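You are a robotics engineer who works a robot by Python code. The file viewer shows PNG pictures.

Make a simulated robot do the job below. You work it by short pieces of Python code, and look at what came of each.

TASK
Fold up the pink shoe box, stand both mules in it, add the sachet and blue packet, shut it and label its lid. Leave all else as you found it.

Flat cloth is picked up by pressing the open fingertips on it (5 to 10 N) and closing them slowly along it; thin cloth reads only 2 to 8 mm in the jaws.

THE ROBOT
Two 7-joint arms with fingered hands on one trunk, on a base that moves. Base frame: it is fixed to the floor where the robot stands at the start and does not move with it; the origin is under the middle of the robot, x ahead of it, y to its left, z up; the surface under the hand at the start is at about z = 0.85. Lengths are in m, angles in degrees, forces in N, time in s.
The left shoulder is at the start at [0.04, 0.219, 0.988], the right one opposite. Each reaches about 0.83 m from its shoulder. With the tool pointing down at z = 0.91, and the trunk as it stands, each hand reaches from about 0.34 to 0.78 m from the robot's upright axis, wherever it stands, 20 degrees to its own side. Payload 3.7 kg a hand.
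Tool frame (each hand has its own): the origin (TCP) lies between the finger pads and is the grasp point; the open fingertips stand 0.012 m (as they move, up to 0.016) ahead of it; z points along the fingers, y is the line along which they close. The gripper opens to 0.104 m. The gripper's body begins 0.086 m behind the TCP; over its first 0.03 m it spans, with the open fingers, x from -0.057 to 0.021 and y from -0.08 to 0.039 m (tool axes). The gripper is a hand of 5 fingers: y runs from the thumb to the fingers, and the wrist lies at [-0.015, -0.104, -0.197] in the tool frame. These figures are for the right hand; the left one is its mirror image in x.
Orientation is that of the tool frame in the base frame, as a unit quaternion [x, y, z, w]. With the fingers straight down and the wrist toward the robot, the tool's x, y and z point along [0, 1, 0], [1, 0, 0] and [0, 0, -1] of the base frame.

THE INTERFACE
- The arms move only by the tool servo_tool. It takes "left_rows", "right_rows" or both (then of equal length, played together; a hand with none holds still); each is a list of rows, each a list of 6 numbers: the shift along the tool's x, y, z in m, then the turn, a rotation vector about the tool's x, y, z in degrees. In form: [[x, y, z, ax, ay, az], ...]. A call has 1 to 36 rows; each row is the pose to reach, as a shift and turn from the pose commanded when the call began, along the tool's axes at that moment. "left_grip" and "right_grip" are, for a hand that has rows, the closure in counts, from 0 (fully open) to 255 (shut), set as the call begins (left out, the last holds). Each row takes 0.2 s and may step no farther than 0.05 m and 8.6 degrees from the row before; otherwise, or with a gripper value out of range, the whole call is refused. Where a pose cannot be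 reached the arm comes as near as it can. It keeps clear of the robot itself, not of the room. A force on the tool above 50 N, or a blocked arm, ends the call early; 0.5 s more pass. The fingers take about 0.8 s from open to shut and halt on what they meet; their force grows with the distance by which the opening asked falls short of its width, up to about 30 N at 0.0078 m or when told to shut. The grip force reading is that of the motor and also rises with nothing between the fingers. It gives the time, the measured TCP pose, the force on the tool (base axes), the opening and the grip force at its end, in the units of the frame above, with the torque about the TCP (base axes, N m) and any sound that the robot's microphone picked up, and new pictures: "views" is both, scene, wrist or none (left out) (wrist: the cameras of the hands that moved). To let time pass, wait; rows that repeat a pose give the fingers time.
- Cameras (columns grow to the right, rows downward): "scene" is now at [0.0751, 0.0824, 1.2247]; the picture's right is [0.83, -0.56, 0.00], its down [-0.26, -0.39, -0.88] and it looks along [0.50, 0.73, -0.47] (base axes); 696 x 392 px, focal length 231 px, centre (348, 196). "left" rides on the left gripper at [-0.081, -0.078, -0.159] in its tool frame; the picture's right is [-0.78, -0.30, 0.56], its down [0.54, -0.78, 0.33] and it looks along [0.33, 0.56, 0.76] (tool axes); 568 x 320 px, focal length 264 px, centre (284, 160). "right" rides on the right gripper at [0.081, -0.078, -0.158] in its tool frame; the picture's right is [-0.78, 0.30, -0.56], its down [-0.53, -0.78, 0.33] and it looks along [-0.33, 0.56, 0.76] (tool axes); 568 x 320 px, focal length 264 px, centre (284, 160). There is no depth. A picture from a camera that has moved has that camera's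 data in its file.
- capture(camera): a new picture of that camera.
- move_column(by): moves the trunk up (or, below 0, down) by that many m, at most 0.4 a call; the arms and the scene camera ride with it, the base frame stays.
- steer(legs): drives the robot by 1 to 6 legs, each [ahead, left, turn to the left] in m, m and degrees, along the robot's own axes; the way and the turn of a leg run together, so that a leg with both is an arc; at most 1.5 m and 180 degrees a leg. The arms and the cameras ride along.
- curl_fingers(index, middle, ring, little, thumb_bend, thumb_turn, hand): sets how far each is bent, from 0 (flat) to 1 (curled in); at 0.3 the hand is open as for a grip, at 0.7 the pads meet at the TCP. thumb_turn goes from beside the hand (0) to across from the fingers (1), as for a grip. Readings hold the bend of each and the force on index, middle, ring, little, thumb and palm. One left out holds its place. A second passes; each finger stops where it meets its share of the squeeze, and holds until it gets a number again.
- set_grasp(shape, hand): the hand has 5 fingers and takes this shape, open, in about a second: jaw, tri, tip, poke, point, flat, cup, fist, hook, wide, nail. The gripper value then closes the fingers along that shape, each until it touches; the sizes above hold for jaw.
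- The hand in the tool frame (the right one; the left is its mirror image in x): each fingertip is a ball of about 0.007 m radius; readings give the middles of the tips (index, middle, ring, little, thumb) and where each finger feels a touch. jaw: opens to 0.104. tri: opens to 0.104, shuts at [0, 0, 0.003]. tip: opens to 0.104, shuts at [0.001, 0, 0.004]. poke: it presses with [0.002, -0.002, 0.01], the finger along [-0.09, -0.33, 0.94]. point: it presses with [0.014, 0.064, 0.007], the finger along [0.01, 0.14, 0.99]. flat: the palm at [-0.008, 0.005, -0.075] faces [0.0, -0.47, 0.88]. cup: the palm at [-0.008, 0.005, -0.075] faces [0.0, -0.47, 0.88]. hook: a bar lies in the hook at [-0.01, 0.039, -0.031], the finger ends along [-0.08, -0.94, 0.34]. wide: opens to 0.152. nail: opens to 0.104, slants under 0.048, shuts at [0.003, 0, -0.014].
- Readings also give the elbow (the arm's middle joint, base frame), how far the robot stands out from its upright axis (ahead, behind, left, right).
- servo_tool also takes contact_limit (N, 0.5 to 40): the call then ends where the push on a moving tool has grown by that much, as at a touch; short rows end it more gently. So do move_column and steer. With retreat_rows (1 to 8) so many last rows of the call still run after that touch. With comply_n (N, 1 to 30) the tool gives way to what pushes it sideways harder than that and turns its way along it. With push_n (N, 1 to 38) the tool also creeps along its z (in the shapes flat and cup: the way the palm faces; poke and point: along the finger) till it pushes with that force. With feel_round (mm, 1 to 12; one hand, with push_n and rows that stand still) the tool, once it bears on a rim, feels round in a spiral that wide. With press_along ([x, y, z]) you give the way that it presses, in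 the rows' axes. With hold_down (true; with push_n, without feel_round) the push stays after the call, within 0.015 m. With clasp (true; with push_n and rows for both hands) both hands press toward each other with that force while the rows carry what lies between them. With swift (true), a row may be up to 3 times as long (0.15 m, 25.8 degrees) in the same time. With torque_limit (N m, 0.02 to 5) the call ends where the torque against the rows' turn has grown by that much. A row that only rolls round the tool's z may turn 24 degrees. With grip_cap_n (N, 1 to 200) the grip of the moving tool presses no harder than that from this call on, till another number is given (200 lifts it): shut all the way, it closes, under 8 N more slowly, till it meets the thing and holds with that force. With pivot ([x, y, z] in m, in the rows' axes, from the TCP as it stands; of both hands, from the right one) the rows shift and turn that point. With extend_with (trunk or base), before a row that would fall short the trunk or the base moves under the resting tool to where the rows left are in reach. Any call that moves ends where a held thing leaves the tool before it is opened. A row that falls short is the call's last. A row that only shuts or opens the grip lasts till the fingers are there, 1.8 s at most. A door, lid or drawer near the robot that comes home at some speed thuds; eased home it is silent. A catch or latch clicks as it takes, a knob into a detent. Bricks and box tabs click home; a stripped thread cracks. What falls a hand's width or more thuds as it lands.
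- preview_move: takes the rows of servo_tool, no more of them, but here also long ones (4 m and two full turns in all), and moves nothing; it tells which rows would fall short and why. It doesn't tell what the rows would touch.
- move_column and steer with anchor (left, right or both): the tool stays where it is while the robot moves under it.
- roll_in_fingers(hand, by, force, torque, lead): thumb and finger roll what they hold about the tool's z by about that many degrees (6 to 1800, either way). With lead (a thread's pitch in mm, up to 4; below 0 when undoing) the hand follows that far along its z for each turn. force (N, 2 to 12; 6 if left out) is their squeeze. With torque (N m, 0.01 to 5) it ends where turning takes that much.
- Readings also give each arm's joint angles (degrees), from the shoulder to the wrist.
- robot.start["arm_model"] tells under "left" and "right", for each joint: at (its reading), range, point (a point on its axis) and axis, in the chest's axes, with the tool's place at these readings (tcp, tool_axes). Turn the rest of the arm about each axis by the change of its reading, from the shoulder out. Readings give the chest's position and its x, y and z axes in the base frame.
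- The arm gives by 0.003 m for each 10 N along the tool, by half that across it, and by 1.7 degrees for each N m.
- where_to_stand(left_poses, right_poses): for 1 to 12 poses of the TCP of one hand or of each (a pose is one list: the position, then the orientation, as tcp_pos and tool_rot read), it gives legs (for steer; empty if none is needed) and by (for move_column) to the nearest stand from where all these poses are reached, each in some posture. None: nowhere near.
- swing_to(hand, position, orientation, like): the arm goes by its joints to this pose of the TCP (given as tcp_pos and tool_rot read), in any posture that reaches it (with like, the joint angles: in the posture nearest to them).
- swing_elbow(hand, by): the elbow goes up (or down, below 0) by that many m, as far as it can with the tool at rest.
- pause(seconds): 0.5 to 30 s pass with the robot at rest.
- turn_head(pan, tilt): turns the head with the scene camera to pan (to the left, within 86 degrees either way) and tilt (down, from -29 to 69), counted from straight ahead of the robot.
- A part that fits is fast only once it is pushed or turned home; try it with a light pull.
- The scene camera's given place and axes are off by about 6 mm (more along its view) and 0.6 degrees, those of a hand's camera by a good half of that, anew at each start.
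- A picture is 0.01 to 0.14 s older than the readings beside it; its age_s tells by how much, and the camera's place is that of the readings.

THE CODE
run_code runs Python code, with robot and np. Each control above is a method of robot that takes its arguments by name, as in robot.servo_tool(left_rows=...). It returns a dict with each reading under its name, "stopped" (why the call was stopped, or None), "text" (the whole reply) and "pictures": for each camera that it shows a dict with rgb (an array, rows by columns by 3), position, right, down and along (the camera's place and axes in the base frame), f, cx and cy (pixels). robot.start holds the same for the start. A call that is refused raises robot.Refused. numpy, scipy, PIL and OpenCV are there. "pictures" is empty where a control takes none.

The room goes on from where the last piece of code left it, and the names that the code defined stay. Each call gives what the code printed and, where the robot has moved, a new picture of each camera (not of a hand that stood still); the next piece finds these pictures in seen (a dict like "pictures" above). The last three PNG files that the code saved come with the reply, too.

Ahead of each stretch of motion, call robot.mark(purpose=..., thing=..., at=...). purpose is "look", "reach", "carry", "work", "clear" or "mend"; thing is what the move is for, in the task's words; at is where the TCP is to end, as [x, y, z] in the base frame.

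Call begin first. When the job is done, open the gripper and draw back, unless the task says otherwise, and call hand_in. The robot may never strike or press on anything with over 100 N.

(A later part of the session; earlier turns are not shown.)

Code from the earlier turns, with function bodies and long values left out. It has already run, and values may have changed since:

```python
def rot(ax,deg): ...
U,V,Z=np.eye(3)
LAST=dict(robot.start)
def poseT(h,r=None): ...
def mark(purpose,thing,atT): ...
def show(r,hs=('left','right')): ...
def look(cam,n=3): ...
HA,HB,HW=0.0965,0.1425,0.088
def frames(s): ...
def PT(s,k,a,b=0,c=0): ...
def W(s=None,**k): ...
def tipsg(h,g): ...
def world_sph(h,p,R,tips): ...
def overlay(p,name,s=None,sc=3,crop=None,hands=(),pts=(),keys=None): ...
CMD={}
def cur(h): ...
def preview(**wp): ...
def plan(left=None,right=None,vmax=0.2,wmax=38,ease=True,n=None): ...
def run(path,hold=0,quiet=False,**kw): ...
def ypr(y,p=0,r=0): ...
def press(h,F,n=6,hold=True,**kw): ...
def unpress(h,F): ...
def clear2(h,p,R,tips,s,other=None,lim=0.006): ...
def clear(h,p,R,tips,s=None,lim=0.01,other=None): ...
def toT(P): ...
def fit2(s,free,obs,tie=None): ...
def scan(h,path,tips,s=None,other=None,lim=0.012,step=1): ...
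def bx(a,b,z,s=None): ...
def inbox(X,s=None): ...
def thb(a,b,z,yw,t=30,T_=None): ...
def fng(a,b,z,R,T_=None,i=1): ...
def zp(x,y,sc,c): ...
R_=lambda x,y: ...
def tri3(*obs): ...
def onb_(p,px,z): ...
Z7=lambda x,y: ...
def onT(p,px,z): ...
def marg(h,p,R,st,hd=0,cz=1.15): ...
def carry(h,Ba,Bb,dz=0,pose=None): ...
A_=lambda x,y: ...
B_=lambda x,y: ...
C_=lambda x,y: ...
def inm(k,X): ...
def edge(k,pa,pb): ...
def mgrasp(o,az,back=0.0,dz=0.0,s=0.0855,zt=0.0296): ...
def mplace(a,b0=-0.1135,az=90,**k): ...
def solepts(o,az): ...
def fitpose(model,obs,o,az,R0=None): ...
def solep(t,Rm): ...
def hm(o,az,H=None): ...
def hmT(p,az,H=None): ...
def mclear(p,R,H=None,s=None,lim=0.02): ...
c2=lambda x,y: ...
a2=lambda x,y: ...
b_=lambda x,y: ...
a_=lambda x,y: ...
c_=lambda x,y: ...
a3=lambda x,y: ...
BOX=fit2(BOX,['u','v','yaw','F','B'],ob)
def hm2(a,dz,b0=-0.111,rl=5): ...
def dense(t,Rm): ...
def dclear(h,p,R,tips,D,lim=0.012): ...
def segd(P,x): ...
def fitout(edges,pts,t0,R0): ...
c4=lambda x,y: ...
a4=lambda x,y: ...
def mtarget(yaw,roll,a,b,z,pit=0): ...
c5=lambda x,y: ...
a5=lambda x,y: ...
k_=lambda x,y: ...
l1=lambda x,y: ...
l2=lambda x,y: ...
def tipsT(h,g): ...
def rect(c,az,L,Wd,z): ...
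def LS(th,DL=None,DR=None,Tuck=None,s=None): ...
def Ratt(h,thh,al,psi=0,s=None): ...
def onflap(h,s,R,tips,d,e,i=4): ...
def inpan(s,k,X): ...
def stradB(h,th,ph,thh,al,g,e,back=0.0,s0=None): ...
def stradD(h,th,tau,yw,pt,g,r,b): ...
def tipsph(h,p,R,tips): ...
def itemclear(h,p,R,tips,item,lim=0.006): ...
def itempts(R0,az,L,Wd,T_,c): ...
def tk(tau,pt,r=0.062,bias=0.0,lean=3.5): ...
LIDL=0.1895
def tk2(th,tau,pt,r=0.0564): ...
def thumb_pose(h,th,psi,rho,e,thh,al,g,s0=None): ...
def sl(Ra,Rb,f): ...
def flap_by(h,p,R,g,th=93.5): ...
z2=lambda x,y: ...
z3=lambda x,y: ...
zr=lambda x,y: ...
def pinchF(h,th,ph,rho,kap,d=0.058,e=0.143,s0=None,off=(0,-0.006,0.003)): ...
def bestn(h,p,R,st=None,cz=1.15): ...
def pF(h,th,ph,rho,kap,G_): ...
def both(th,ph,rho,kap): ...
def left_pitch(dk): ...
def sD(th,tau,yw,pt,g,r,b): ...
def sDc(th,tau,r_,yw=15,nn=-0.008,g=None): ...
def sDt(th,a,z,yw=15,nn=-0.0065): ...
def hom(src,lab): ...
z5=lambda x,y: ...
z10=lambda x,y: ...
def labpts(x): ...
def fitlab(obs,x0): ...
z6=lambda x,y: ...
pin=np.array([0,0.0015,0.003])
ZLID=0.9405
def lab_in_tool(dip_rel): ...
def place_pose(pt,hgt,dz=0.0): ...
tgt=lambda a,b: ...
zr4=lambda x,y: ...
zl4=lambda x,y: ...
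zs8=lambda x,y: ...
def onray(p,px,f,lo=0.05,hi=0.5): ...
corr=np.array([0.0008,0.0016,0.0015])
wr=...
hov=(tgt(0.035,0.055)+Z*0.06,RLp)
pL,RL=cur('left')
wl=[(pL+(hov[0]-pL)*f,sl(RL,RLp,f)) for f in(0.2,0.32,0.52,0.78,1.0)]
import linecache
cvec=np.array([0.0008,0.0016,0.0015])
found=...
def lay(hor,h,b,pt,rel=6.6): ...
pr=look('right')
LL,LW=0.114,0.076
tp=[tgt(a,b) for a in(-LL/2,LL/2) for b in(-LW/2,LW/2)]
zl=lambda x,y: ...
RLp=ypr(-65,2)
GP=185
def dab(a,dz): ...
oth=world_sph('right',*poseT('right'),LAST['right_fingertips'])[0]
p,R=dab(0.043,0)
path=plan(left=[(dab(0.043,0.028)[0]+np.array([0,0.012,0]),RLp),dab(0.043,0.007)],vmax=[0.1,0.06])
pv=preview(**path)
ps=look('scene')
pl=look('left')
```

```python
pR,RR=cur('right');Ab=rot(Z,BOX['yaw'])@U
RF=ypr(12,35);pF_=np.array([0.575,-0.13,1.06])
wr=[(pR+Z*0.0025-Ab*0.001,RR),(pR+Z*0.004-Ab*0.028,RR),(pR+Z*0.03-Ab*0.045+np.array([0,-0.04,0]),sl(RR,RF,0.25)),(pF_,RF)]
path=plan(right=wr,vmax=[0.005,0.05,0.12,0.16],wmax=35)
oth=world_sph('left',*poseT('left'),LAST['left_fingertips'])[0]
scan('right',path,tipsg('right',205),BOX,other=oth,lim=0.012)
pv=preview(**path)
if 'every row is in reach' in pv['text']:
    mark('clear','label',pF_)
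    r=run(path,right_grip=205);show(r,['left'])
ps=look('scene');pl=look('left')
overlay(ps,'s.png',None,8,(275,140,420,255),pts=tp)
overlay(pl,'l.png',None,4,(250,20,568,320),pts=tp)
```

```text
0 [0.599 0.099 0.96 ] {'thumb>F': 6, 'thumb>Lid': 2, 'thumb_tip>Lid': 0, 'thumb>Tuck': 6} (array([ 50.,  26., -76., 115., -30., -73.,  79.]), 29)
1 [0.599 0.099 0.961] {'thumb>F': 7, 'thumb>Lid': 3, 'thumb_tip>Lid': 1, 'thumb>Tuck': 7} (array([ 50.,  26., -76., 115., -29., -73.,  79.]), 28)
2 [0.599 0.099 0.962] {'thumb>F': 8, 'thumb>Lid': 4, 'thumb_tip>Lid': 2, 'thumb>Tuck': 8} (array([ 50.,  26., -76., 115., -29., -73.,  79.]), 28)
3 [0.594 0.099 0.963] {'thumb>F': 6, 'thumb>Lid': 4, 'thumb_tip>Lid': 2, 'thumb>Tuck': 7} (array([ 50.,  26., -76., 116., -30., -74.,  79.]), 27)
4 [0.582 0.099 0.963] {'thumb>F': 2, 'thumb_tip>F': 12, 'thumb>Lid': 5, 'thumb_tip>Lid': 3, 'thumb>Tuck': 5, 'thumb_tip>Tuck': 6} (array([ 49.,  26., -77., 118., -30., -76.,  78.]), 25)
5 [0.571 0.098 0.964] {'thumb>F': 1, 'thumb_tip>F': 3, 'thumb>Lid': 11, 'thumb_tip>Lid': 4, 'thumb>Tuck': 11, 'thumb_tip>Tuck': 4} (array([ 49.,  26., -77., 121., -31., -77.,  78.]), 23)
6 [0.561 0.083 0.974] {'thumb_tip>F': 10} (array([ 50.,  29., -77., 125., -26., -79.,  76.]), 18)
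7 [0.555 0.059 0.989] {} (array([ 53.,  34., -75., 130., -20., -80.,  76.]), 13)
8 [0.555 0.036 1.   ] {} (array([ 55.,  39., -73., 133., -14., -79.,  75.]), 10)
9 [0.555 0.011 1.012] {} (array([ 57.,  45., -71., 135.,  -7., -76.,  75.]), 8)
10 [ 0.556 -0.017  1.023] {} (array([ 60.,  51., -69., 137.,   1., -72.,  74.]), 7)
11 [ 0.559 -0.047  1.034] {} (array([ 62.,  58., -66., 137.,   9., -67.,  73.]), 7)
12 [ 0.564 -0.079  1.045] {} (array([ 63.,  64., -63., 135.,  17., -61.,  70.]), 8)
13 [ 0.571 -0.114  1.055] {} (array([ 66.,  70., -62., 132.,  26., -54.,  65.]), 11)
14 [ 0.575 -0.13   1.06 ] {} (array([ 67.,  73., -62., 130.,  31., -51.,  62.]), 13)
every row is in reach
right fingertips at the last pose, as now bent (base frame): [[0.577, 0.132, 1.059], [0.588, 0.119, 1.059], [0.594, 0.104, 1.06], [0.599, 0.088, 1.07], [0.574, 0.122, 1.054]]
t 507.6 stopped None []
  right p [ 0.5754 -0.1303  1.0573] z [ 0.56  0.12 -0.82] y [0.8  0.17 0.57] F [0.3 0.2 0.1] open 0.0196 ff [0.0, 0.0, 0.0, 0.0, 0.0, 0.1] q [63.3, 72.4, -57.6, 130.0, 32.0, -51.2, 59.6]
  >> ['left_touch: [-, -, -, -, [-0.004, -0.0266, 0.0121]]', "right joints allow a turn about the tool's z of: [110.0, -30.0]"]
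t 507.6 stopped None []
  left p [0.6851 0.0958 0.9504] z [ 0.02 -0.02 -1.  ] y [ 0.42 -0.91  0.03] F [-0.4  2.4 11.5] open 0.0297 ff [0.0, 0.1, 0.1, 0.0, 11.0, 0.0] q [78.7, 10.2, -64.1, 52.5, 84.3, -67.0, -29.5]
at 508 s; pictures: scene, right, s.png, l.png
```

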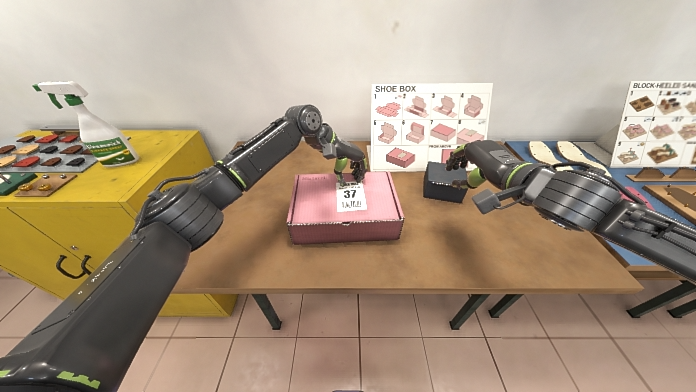

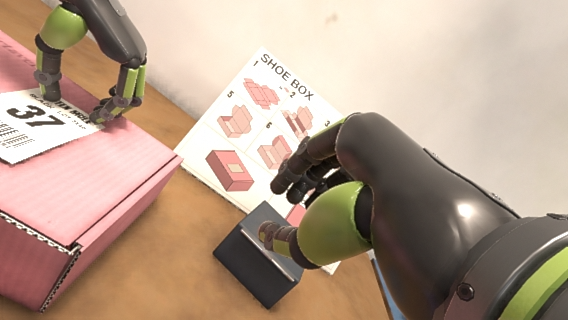

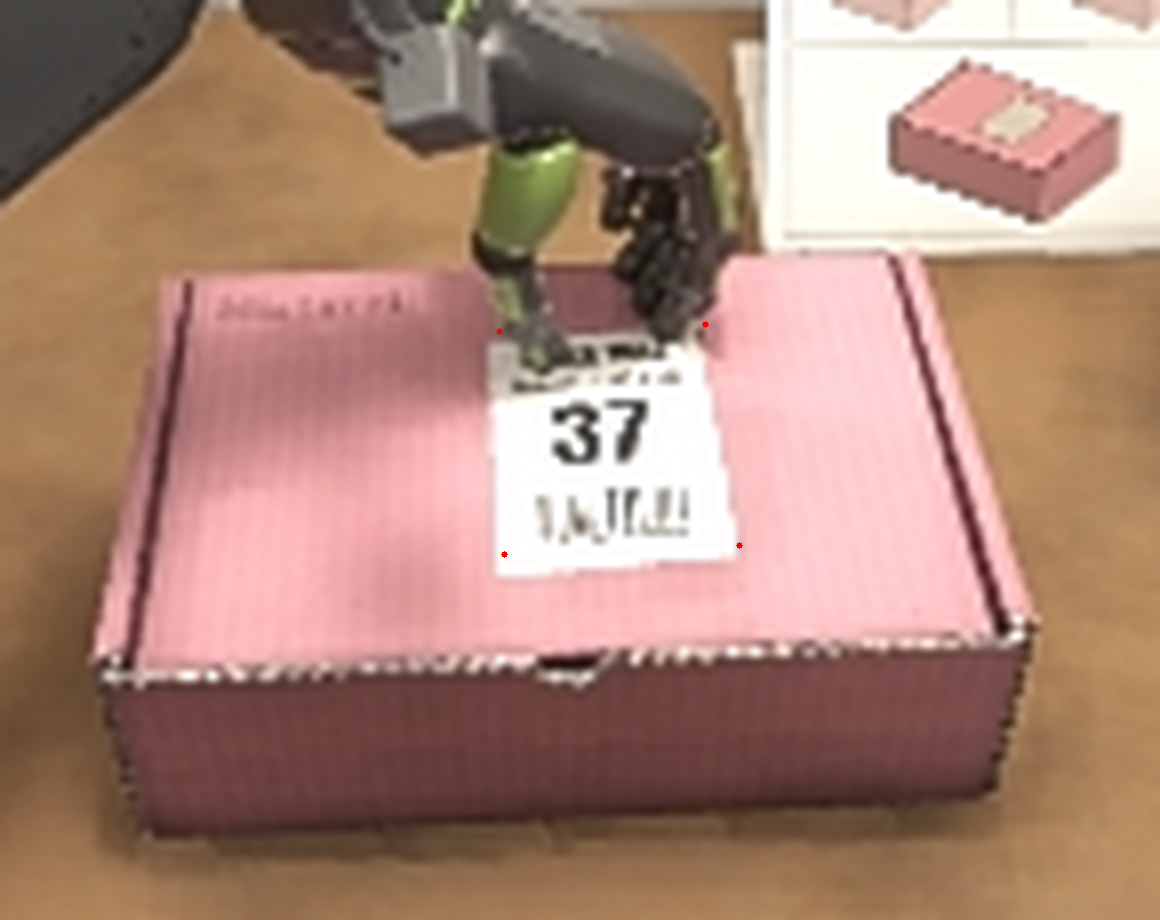

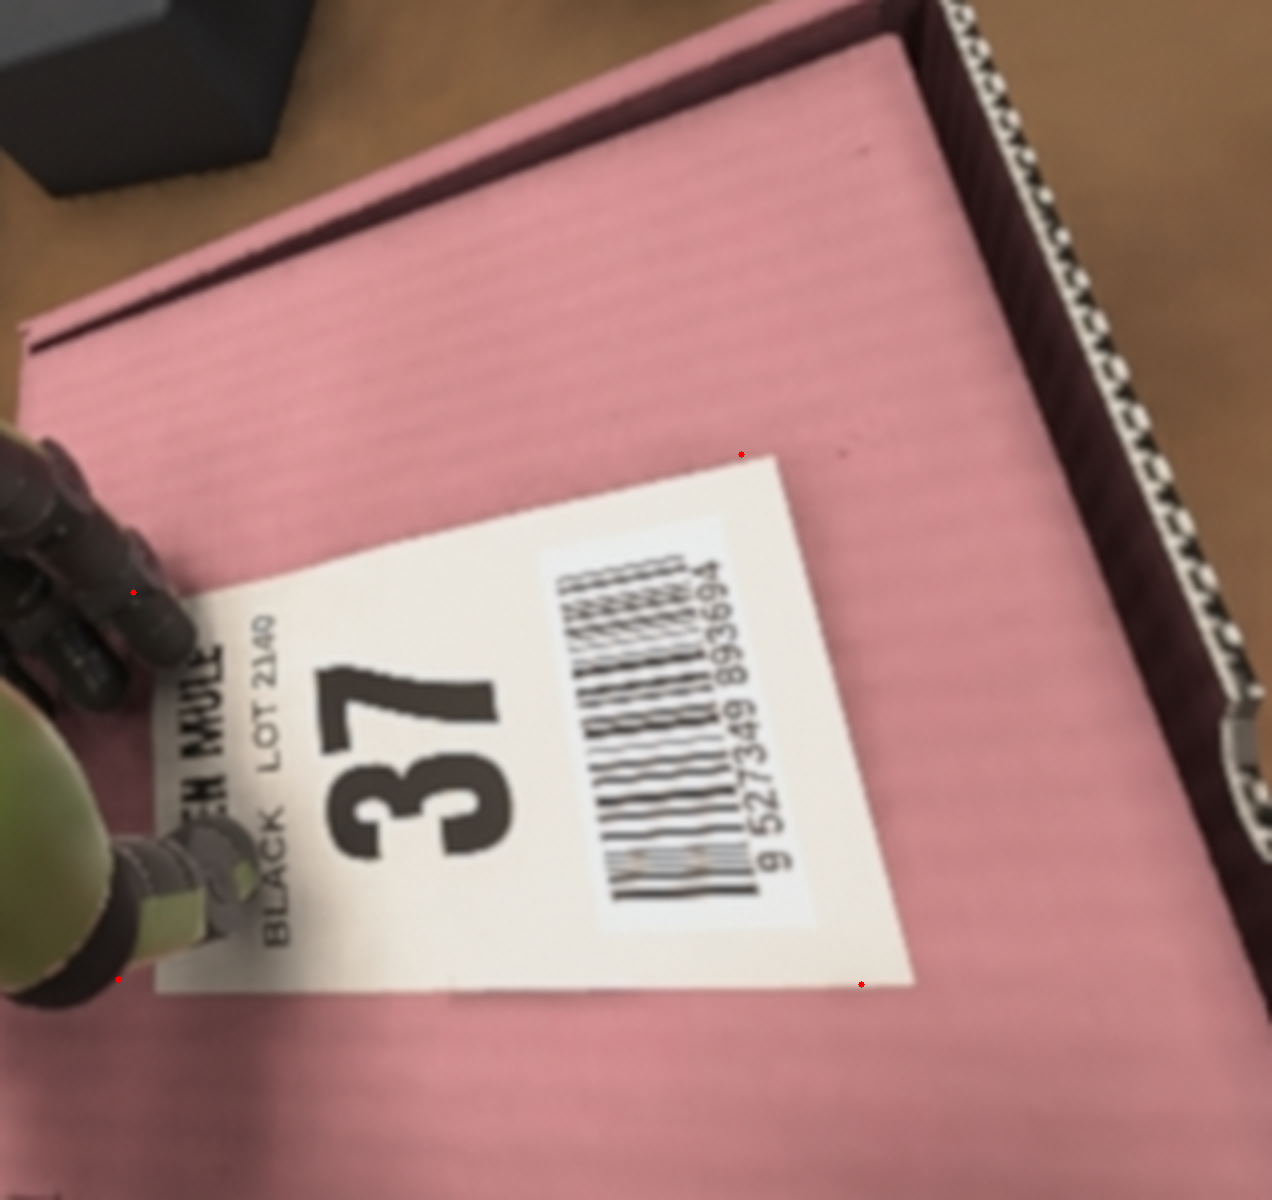

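```python
RLp=ypr(-65,-1.0)
def dab(a,z): return (np.r_[tgt(a-0.002,0.0)[:2],z],RLp)
unpress('left',11.5);p0,R0=cur('left')
mark('work','label',dab(-0.038,0.948)[0])
r=run({'left':[(p0,sl(R0,RLp,0.5))]+[(p0,RLp)]*2});print(r.get('left_touch'))
for a,zc in[(0.003,0.9492),(-0.038,0.9478)]:
    p0=poseT('left')[0];pn=dab(a,zc+0.0015)
    w=[(p0+Z*0.004,RLp),((p0+pn[0])/2+Z*0.009,RLp),(pn[0]+Z*0.004,RLp),pn]
    r=run({'left':w},quiet=True)
    r=press('left',14,n=6,hold=False);print(r.get('left_touch'),inbox(poseT('left')[0]));unpress('left',14)
ps=look('scene');pl=look('left');pr=look('right')
overlay(ps,'s.png',None,8,(275,140,420,255),pts=tp)
overlay(pr,'r.png',None,5,(0,40,220,320))
```

```text
[left off target by 0.0049 m, 0.8 deg]
t 508.6 stopped None []
  left p [0.6854 0.0949 0.9518] z [-0.01  0.   -1.  ] y [ 0.43 -0.91 -0.  ] F [-0.6 -0.2  9.5] open 0.0265 ff [7.3, 2.7, 0.0, 0.0, 0.1, 0.0] q [79.7, 8.6, -64.5, 49.6, 84.5, -68.5, -30.0]
  >> ['left_touch: [[-0.0075, 0.0209, 0.0125], [0.0157, 0.0187, 0.0109], -, -, -]', "left joints allow a turn about the tool's z of: [20.0, -120.0]"]
[[-0.0075, 0.0209, 0.0125], [0.0157, 0.0187, 0.0109], None, None, None]
  >> ['left_touch: [[-0.0089, 0.0212, 0.0107], [0.0111, 0.0186, 0.0107], -, -, -]', "left joints allow a turn about the tool's z of: [40.0, -140.0]"]
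  [left off target by 0.0028 m, 0.6 deg]
t 511.2 stopped None []
  left p [0.6442 0.0941 0.9527] z [-0.    0.01 -1.  ] y [ 0.43 -0.9  -0.01] F [ 1.3 -0.1 13.8] open 0.0277 ff [6.6, 11.5, 0.0, 0.0, 0.1, 0.0] q [76.7, 15.4, -65.5, 67.6, 80.8, -68.9, -18.7]
  >> ['left_mean force: [2.3, 0.45, 13.72]', 'left_touch: [[-0.0087, 0.0219, 0.0126], [0.0113, 0.0193, 0.0124], -, -, -]', 'right_mean force: [-0.07, -0.2, 0.25]', "left joints allow a turn about the tool's z of: [40.0, -140.0]"]
[[-0.0087, 0.0219, 0.0126], [0.0113, 0.0193, 0.0124], None, None, None] [ 0.0056 -0.0213  0.1002]
  >> ['left_touch: [[-0.009, 0.0234, 0.0117], [0.0084, 0.0198, 0.0126], -, -, -]', "left joints allow a turn about the tool's z of: [60.0, -160.0]"]
  [left off target by 0.0024 m, 0.2 deg]
t 514.2 stopped None []
  left p [0.6029 0.0938 0.9512] z [-0.    0.02 -1.  ] y [ 0.42 -0.91 -0.02] F [ 5.4 -2.6 13.3] open 0.03 ff [7.7, 8.0, 0.1, 0.0, 0.0, 0.1] q [74.7, 20.2, -65.9, 81.2, 78.0, -69.8, -9.8]
  >> ['left_mean force: [5.8, 0.73, 13.59]', 'left_touch: [[-0.0082, 0.0227, 0.0109], [0.01, 0.0196, 0.0116], -, -, -]', 'right_mean force: [0.37, -0.03, -0.2]', "left joints allow a turn about the tool's z of: [60.0, -160.0]"]
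[[-0.0082, 0.0227, 0.0109], [0.01, 0.0196, 0.0116], None, None, None] [-0.0357 -0.0195  0.0987]
at 514 s; pictures: scene, left, s.png, r.png
```

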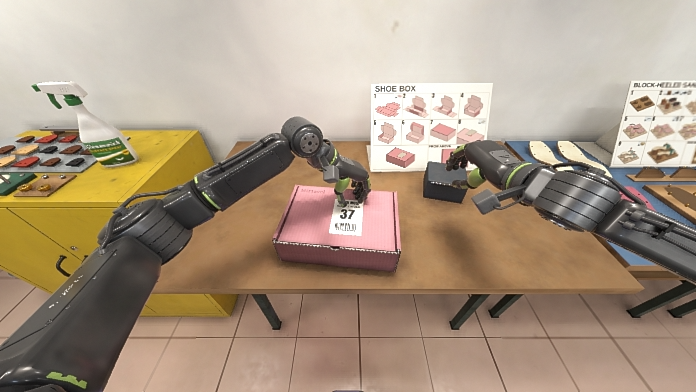

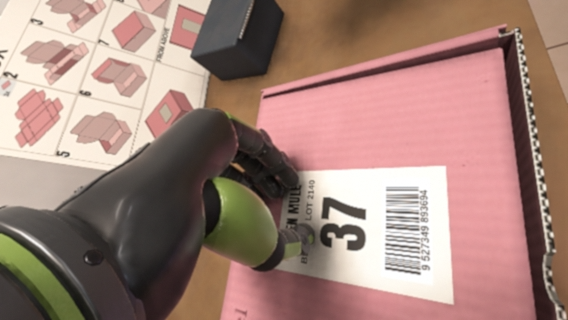

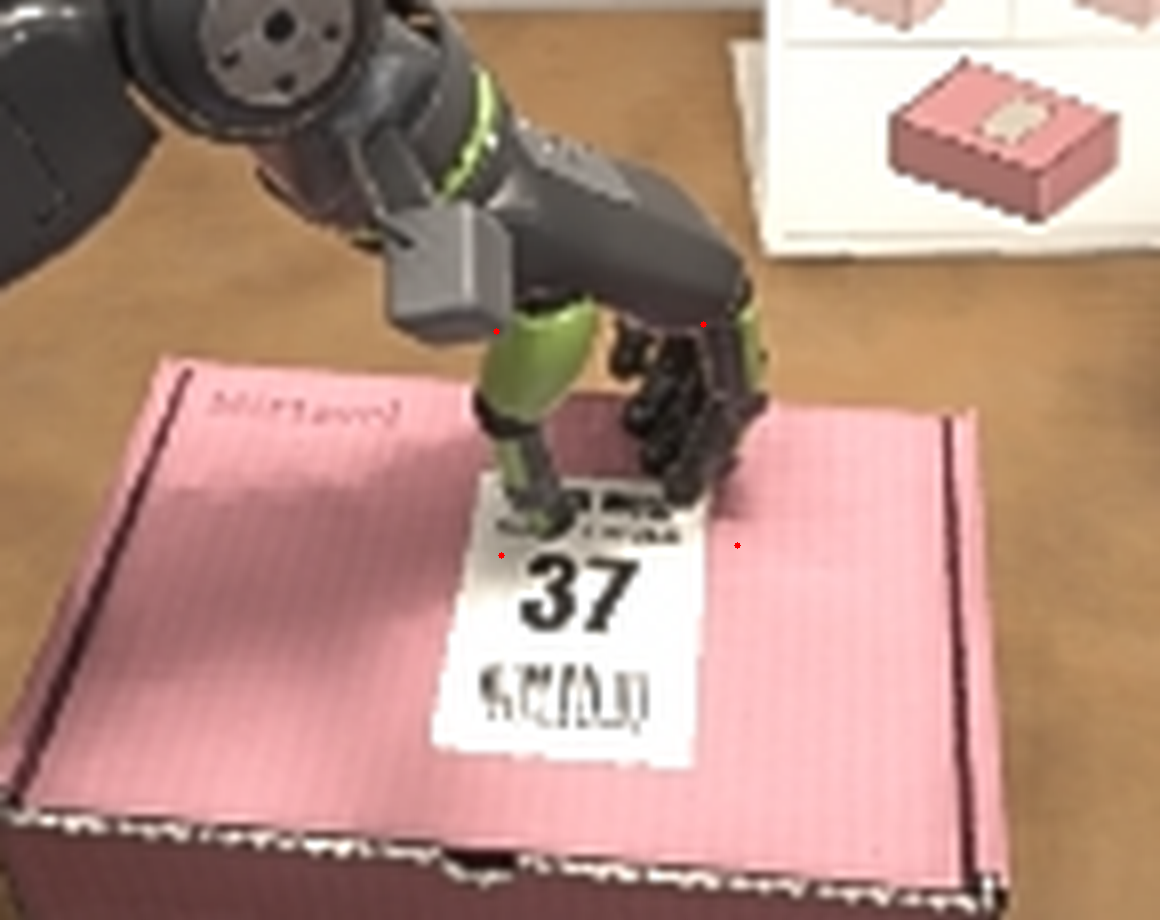

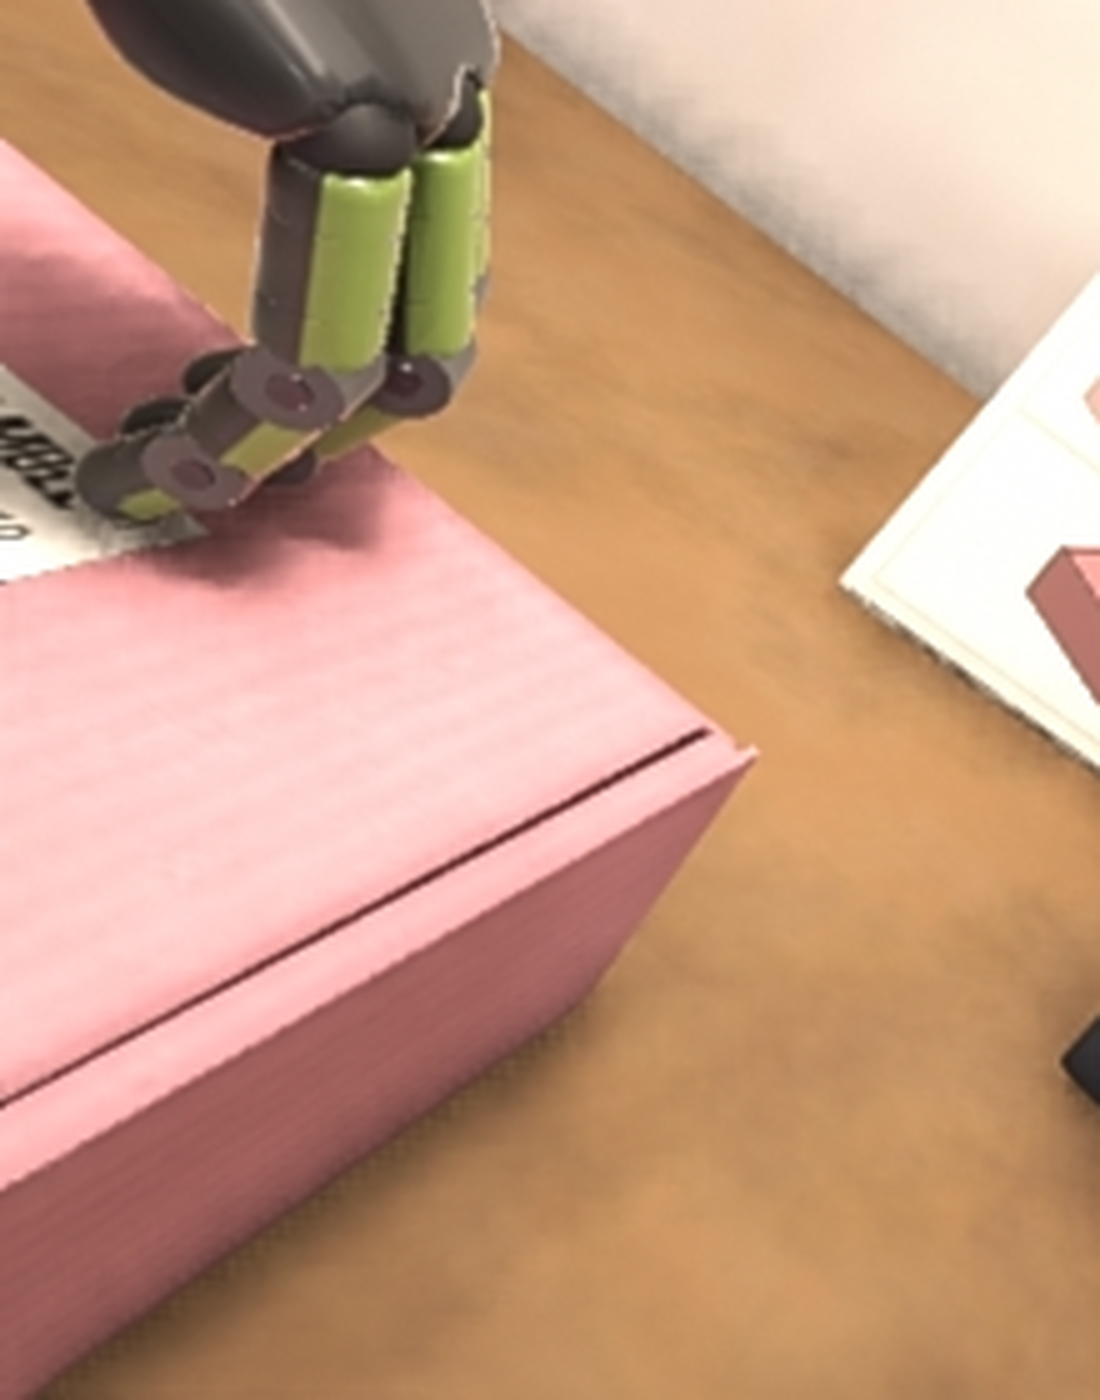

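```python
overlay(ps,'s.png',None,8,(262,170,417,285))
overlay(pl,'l.png',None,4,(250,0,568,320))
print(LAST['text'])
```

```text
time_s: 514.2
left_tcp_pos: [0.5068, 0.3398, 0.9512]
left_tool_rot: [0.906, 0.422, -0.002, -0.009]
left_contact_force: [6.0, -0.1, 13.3]
left_mean force: [5.8, 0.73, 13.59]
left_torque: [-0.2, -0.28, 0.05]
left_opening: 0.03
left_finger_force: 0.0
left_shape: jaw
left_bend: [0.59, 0.59, 0.59, 0.59, 0.59, 1.0]
left_finger forces: [7.7, 8.0, 0.1, 0.0, 0.0, 0.1]
left_fingertips: [[-0.0061, 0.0221, 0.0024], [0.011, 0.0211, 0.004], [0.0276, 0.022, -0.0007], [0.0416, 0.0236, -0.0118], [0.001, -0.0226, 0.0032]]
left_touch: [[-0.0082, 0.0227, 0.0109], [0.01, 0.0196, 0.0116], -, -, -]
left_joint angles: [74.7, 20.2, -65.9, 81.2, 78.0, -69.8, -9.8]
left_elbow: [0.1804, 0.5449, 1.076]
right_tcp_pos: [0.5767, 0.1252, 1.0571]
right_tool_rot: [0.426, 0.854, 0.267, 0.133]
right_contact_force: [0.7, 0.0, -0.1]
right_mean force: [0.37, -0.03, -0.2]
right_torque: [-0.03, -0.03, -0.03]
right_opening: 0.0196
right_finger_force: 0.0
right_shape: jaw
right_bend: [0.63, 0.62, 0.62, 0.62, 0.63, 1.0]
right_finger forces: [0.0, 0.1, 0.1, 0.0, 0.0, 0.1]
right_fingertips: [[0.0061, 0.0168, 0.0036], [-0.0114, 0.0175, 0.0047], [-0.0272, 0.0179, -0.0002], [-0.0431, 0.02, -0.0115], [0.0003, -0.0189, 0.0038]]
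right_joint angles: [63.3, 72.4, -57.5, 130.2, 31.9, -51.4, 59.7]
right_elbow: [0.3601, -0.2873, 1.1113]
left joints allow a turn about the tool's z of: [60.0, -160.0]
trunk travel left (down, up): [-0.388, 0.083]
robot x, y, heading: [0.0042, 0.1174, 24.7]
stands out: [0.613, 0.351, 0.386, 0.59]
chest position: [0.0094, 0.1203, 1.1506]
chest axes: [[0.9069, 0.4213, -0.0018], [-0.4213, 0.9069, 0.0018], [0.0024, -0.0009, 1.0]]
head pan, tilt: [0.0, 42.0]
at 514 s; pictures: s.png, l.png
```

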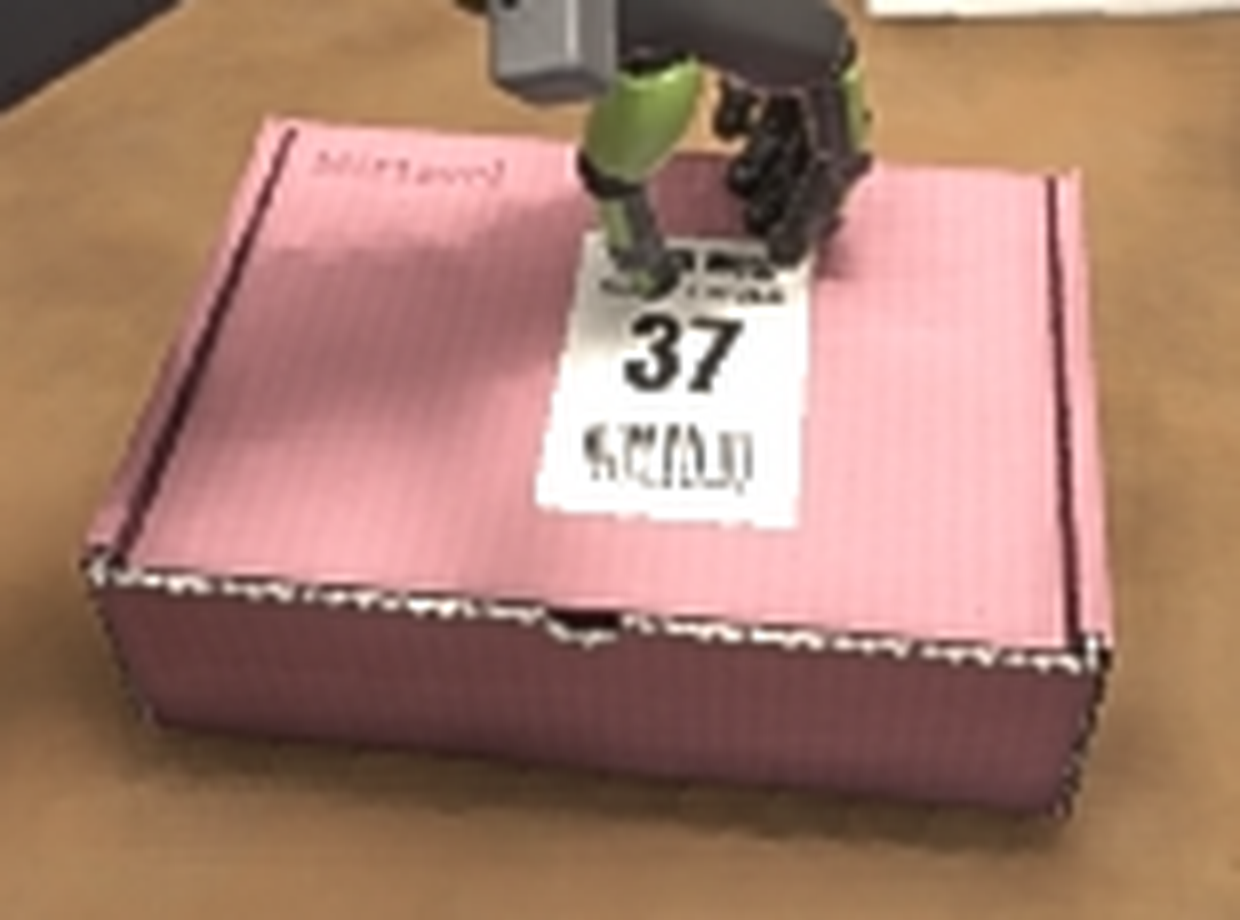

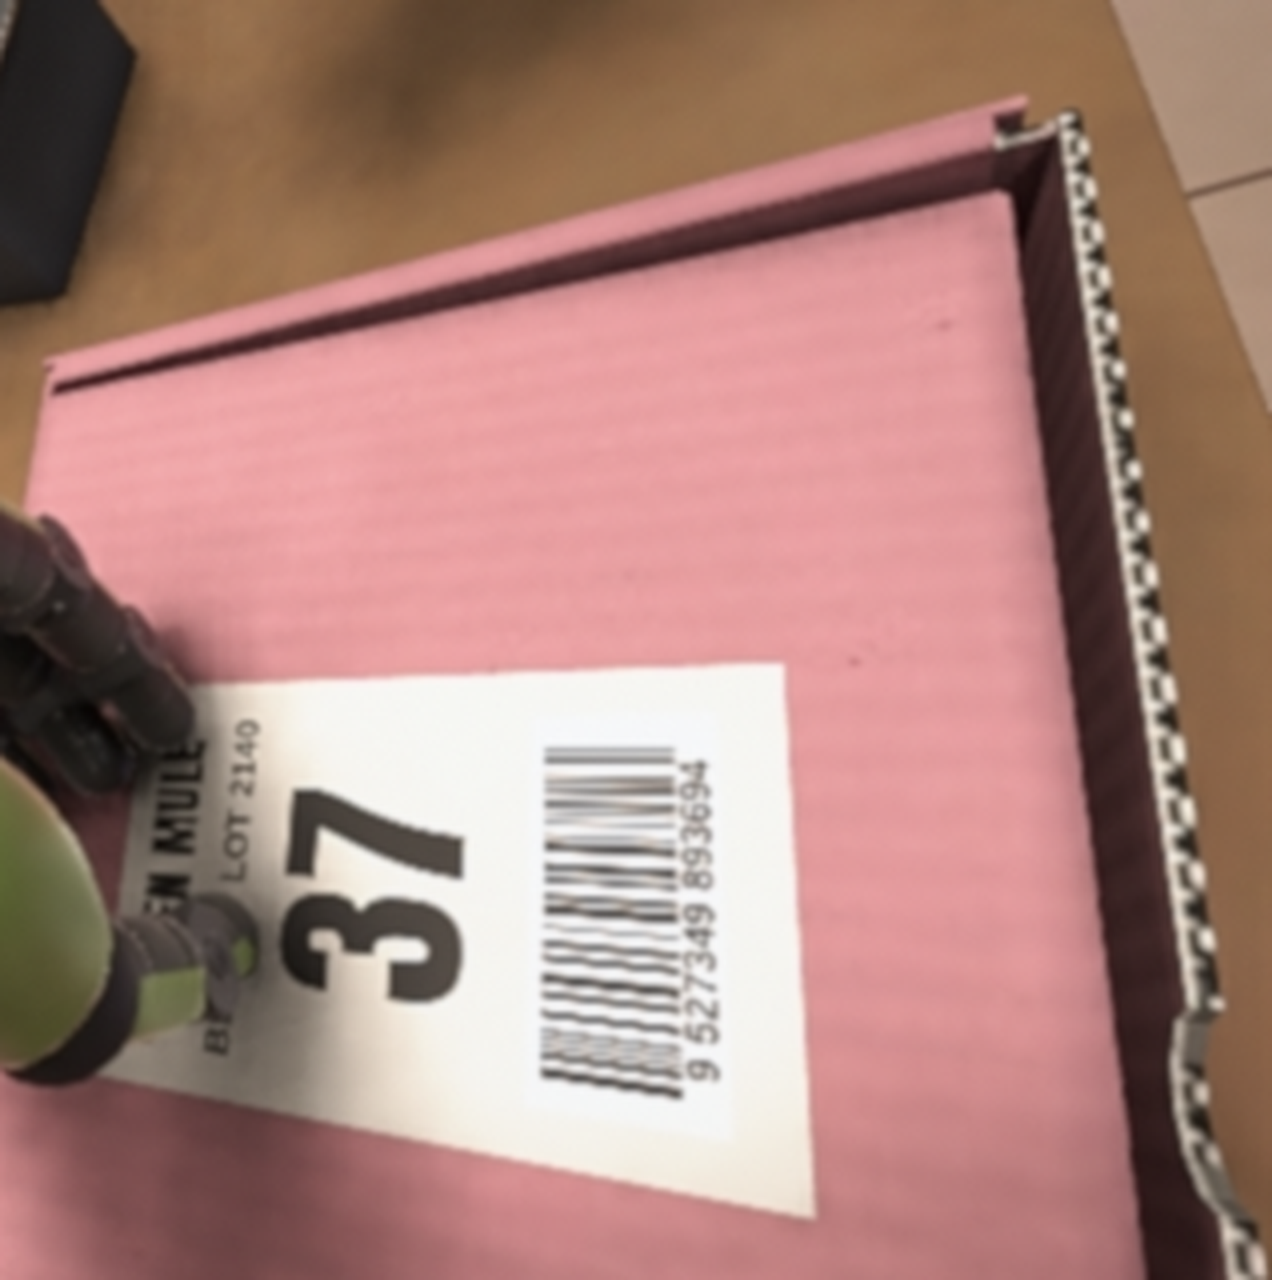

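```python
zs=lambda x,y:zp(x,y,8,(262,170));zl=lambda x,y:zp(x,y,4,(250,0));zr5=lambda x,y:zp(x,y,5,(0,40))
obs=[(ps,zs(152,720),'F',(0,0.141)),(ps,zs(1066,815),'F',(0,-0.141)),(ps,zs(95,572),'F',(HW,0.139)),(ps,zs(1098,664),'F',(HW,-0.139)),(ps,zs(294,124),'Lid',(0,0.1315,-0.001)),(ps,zs(1050,175),'Lid',(0,-0.1315,-0.001)),
 (pl,zl(1070,112),'F',(HW,-0.139)),(pl,zl(1008,190),'Lid',(LIDL,-0.1315,-0.001)),(pl,zl(52,393),'Lid',(0,-0.1315,-0.001)),(pl,zl(1140,1250),'Lid',(LIDL,-0.1,LIDL,0.1)),(pl,zl(1240,1230),'F',(HW,-0.1,HW,0.1)),(pr,zr5(705,727),'Lid',(0,-0.1315,-0.001))]
S1=fit2(W(BOX,u=0.56,yaw=-7),['u','v','yaw','Lid','F'],obs);print('theta',180-S1['B']-S1['Lid'])
BOX.update({k:S1[k] for k in('u','v','yaw','Lid','F')})
print('front corners',PT(BOX,'F',0,0.1425),PT(BOX,'F',0,-0.1425))
for nm,a,b in[('NL',zs(535,503),zl(816,1218)),('NR',zs(796,529),zl(783,663))]:
    X,res=tri3((ps,a),(pl,b));print(nm,inbox(X).round(4),X.round(4),res)
for nm,px in[('FL',zs(587,230)),('FR',zs(815,242))]:print(nm,inbox(onT(ps,px,0.9395)).round(4))
p,R=poseT('left');print([inbox(p+R@np.array(t)).round(4) for t in LAST['left_fingertips']])
```

```text
{'u': 0.5633, 'v': 0.1221, 'yaw': -6.2597, 'Lid': 95.3933, 'F': 90.6436} res [-0.2  2.5 -1.   1.8 -0.  -0.4 -0.6 -0.7  1.2 -0.1 -0.8 -0.1  0.7 -2.4  0.9 -0.  -2.5 -0.6 -0.5 -0.8 -1.4 -2.6]
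theta -2.4749810471004565
front corners [0.4829 0.2742 0.8525] [ 0.4519 -0.0091  0.8525]
NL [-0.0571  0.0202  0.0851] [0.5088 0.1484 0.9376] [array([-0.,  0.]), array([-0. , -0.1])]
NR [-0.0554 -0.056   0.0808] [0.5022 0.0724 0.9333] [array([-0.2,  0.1]), array([-0.4, -0.7])]
FL [0.0581 0.0222 0.087 ]
FR [ 0.0603 -0.0547  0.087 ]
[array([ 0.0487, -0.0458,  0.0959]), array([ 0.0628, -0.0361,  0.0944]), array([ 0.0774, -0.0283,  0.0991]), array([ 0.0903, -0.0226,  0.1102]), array([ 0.0316, -0.0039,  0.0959])]
at 514 s; pictures: none, as the robot has not moved
```

```python
Bb=rot(Z,BOX['yaw'])@V
RLp=rot(Bb,-2.5)@ypr(-68,0.4)
nl=frames(BOX)['Lid'][3];print('lid normal',nl,'tool z',RLp[:,2])
def station(a):
    X=bx(a,-0.0175,0);X[2]=0.9395+(a-0.058)*np.tan(np.radians(2.5))+0.0115;return X
for a in(-0.004,-0.041):
    p0,R0=poseT('left');CMD['left']=(p0-Z*0.0055,R0)      # aim lies about 5.5 mm below the pressed pose
    X=station(a)
    w=[(p0+Z*0.012,R0),((p0+X)/2+Z*0.019,sl(R0,RLp,0.6)),(X+Z*0.014,RLp),(X+Z*0.008,RLp)]
    mark('work','label',X)
    r=run({'left':w});CMD.pop('left',None)
    if np.linalg.norm(toT(LAST['left_contact_force']))>3:print('still touching');break
    r=press('left',14,n=7,hold=False);print(r.get('left_touch'),inbox(poseT('left')[0]))
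ps=look('scene');pl=look('left');pr=look('right')
overlay(ps,'s.png',None,8,(262,170,417,285))
overlay(pl,'l.png',None,4,(250,0,568,320))
```

```text
lid normal [ 0.0429 -0.0047 -0.9991] tool z [ 0.046  -0.0112 -0.9989]
t 515.5 stopped None []
  left p [0.5555 0.1066 0.9536] z [ 0.03  0.   -1.  ] y [ 0.37 -0.93  0.01] F [-0.7 -0.4  0.4] open 0.0274 ff [0.0, 0.0, 0.0, 0.0, 0.0, 0.0] q [71.9, 26.9, -64.9, 96.1, 76.6, -70.1, -5.4]
  >> ["left joints allow a turn about the tool's z of: [140.0, -190.0]"]
  [left off target by 0.0050 m, 0.4 deg]
t 517.0 stopped None []
  left p [0.5543 0.1062 0.9488] z [ 0.04 -0.   -1.  ] y [ 0.37 -0.93  0.01] F [-1.4  0.5 13.4] open 0.0292 ff [6.9, 0.1, 0.0, 0.0, 6.7, 0.0] q [71.2, 26.8, -65.0, 95.7, 76.1, -69.3, -6.0]
  >> ['left_mean force: [-1.22, -0.06, 10.62]', 'left_touch: [[-0.0101, 0.0222, 0.0123], -, -, -, [-0.003, -0.0249, 0.0114]]', 'right_mean force: [0.23, -0.09, -0.17]', "left joints allow a turn about the tool's z of: [140.0, -190.0]"]
[[-0.0101, 0.0222, 0.0123], None, None, None, [-0.003, -0.0249, 0.0114]] [-0.0072 -0.0168  0.0963]
t 518.8 stopped None []
  left p [0.5213 0.1093 0.9537] z [ 0.04 -0.01 -1.  ] y [ 0.37 -0.93  0.02] F [ 1.1  0.5 -0.2] open 0.0278 ff [0.0, 0.0, 0.0, 0.0, 0.0, 0.0] q [69.8, 30.4, -64.5, 105.5, 74.1, -70.1, 0.2]
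  >> ["left joints allow a turn about the tool's z of: [160.0, -170.0]"]
  [left off target by 0.0052 m, 0.1 deg]
t 520.7 stopped None []
  left p [0.52   0.1093 0.9487] z [ 0.04 -0.01 -1.  ] y [ 0.37 -0.93  0.02] F [-1.5  1.5 14.6] open 0.0292 ff [3.6, 0.0, 0.1, 0.0, 10.4, 0.0] q [69.3, 30.2, -64.7, 104.9, 73.6, -69.5, -0.3]
  >> ['left_mean force: [-1.52, 0.76, 11.53]', 'left_touch: [[-0.0101, 0.022, 0.0127], -, -, -, [-0.0047, -0.0259, 0.0115]]', 'right_mean force: [-0.19, 0.02, -0.05]', "left joints allow a turn about the tool's z of: [160.0, -170.0]"]
[[-0.0101, 0.022, 0.0127], None, None, None, [-0.0047, -0.0259, 0.0115]] [-0.0417 -0.0174  0.0962]
at 521 s; pictures: scene, left, s.png, l.png
```

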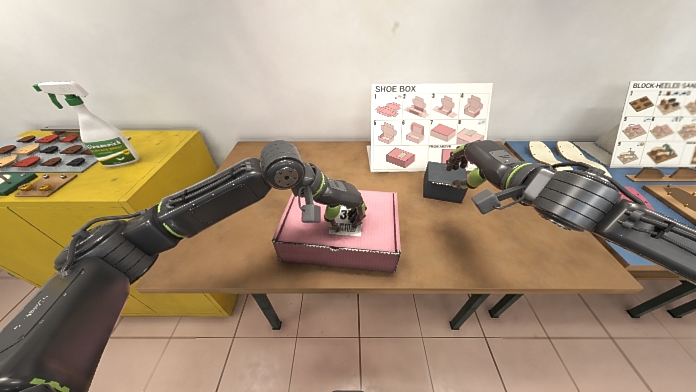

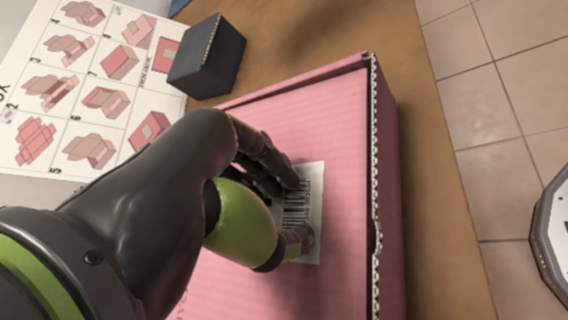

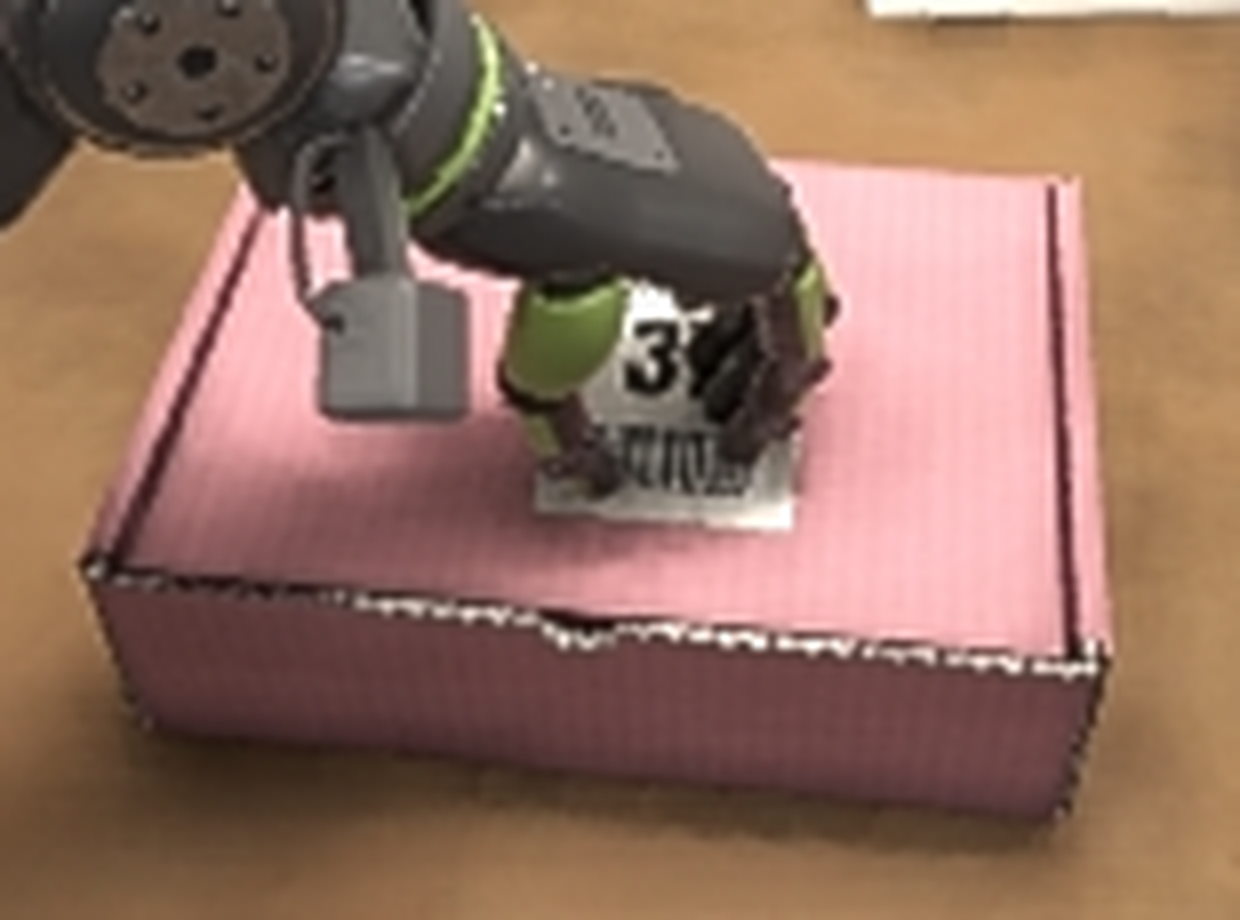

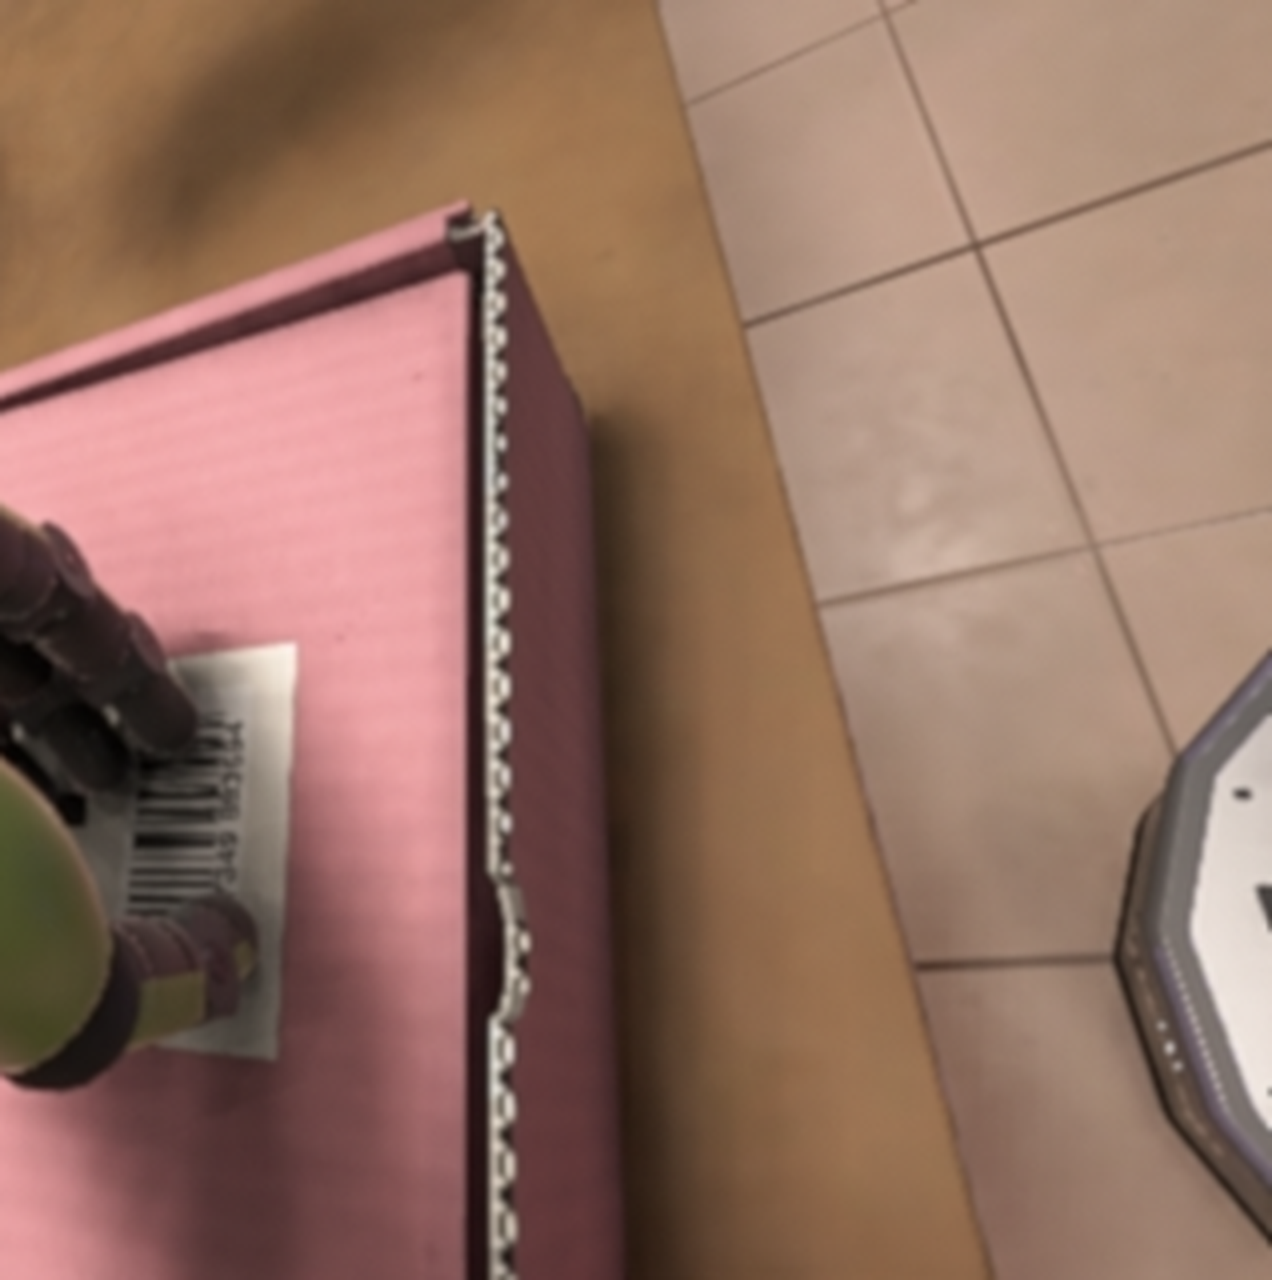

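```python
p0,R0=poseT('left');CMD['left']=(p0-Z*0.0055,R0)
pE=np.array([0.56,0.35,1.09]);RE=ypr(-50,15)
mark('clear','pink shoe box',pE)
r=run({'left':[(p0+Z*0.008,R0),(p0+Z*0.03,R0)]},quiet=True);CMD.pop('left',None)
pR,RR=cur('right')
path=plan(left=[(np.array([0.53,0.17,1.04]),sl(R0,RE,0.35)),(pE,RE)],right=[(pR+np.array([0,-0.012,0.008]),RR),(pR+np.array([0,-0.04,0.025]),RR)],vmax=0.16)
pv=preview(**path)
if 'every row is in reach' in pv['text']:
    r=run(path,left_grip=0,right_grip=0)
ps=look('scene',6);pl=look('left');pr=look('right')
overlay(ps,'s.png',None,5,(255,70,510,290))
overlay(pl,'l.png',None,2)
overlay(pr,'r.png',None,2)
```

```text
>> ["left joints allow a turn about the tool's z of: [160.0, -170.0]"]
every row is in reach
left fingertips at the last pose, as now bent (base frame): [[0.375, 0.538, 1.092], [0.382, 0.554, 1.092], [0.39, 0.569, 1.096], [0.394, 0.582, 1.108], [0.34, 0.561, 1.082]]
right fingertips at the last pose, as now bent (base frame): [[0.602, 0.102, 1.09], [0.613, 0.089, 1.09], [0.621, 0.075, 1.094], [0.627, 0.059, 1.105], [0.582, 0.08, 1.069]]
t 524.5 stopped None []
  left p [0.5599 0.3502 1.0901] z [ 0.16 -0.2  -0.97] y [ 0.62 -0.74  0.25] F [-0.7 -0.5  0.9] open 0.0965 ff [0.0, 0.1, 0.0, 0.0, 0.0, 0.0] q [68.8, 62.7, -41.4, 101.8, 99.2, -70.5, -14.5]
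  right p [ 0.5739 -0.1712  1.0831] z [ 0.55  0.12 -0.82] y [0.81 0.17 0.57] F [-0.2 -0.1  0.4] open 0.0977 ff [0.0, 0.0, 0.0, 0.0, 0.1, 0.1] q [68.2, 79.6, -58.3, 127.2, 42.9, -44.7, 52.7]
  >> ["left joints allow a turn about the tool's z of: [150.0, -200.0]", "right joints allow a turn about the tool's z of: [120.0, -20.0]"]
at 531 s; pictures: scene, right, left, s.png, l.png, r.png
```

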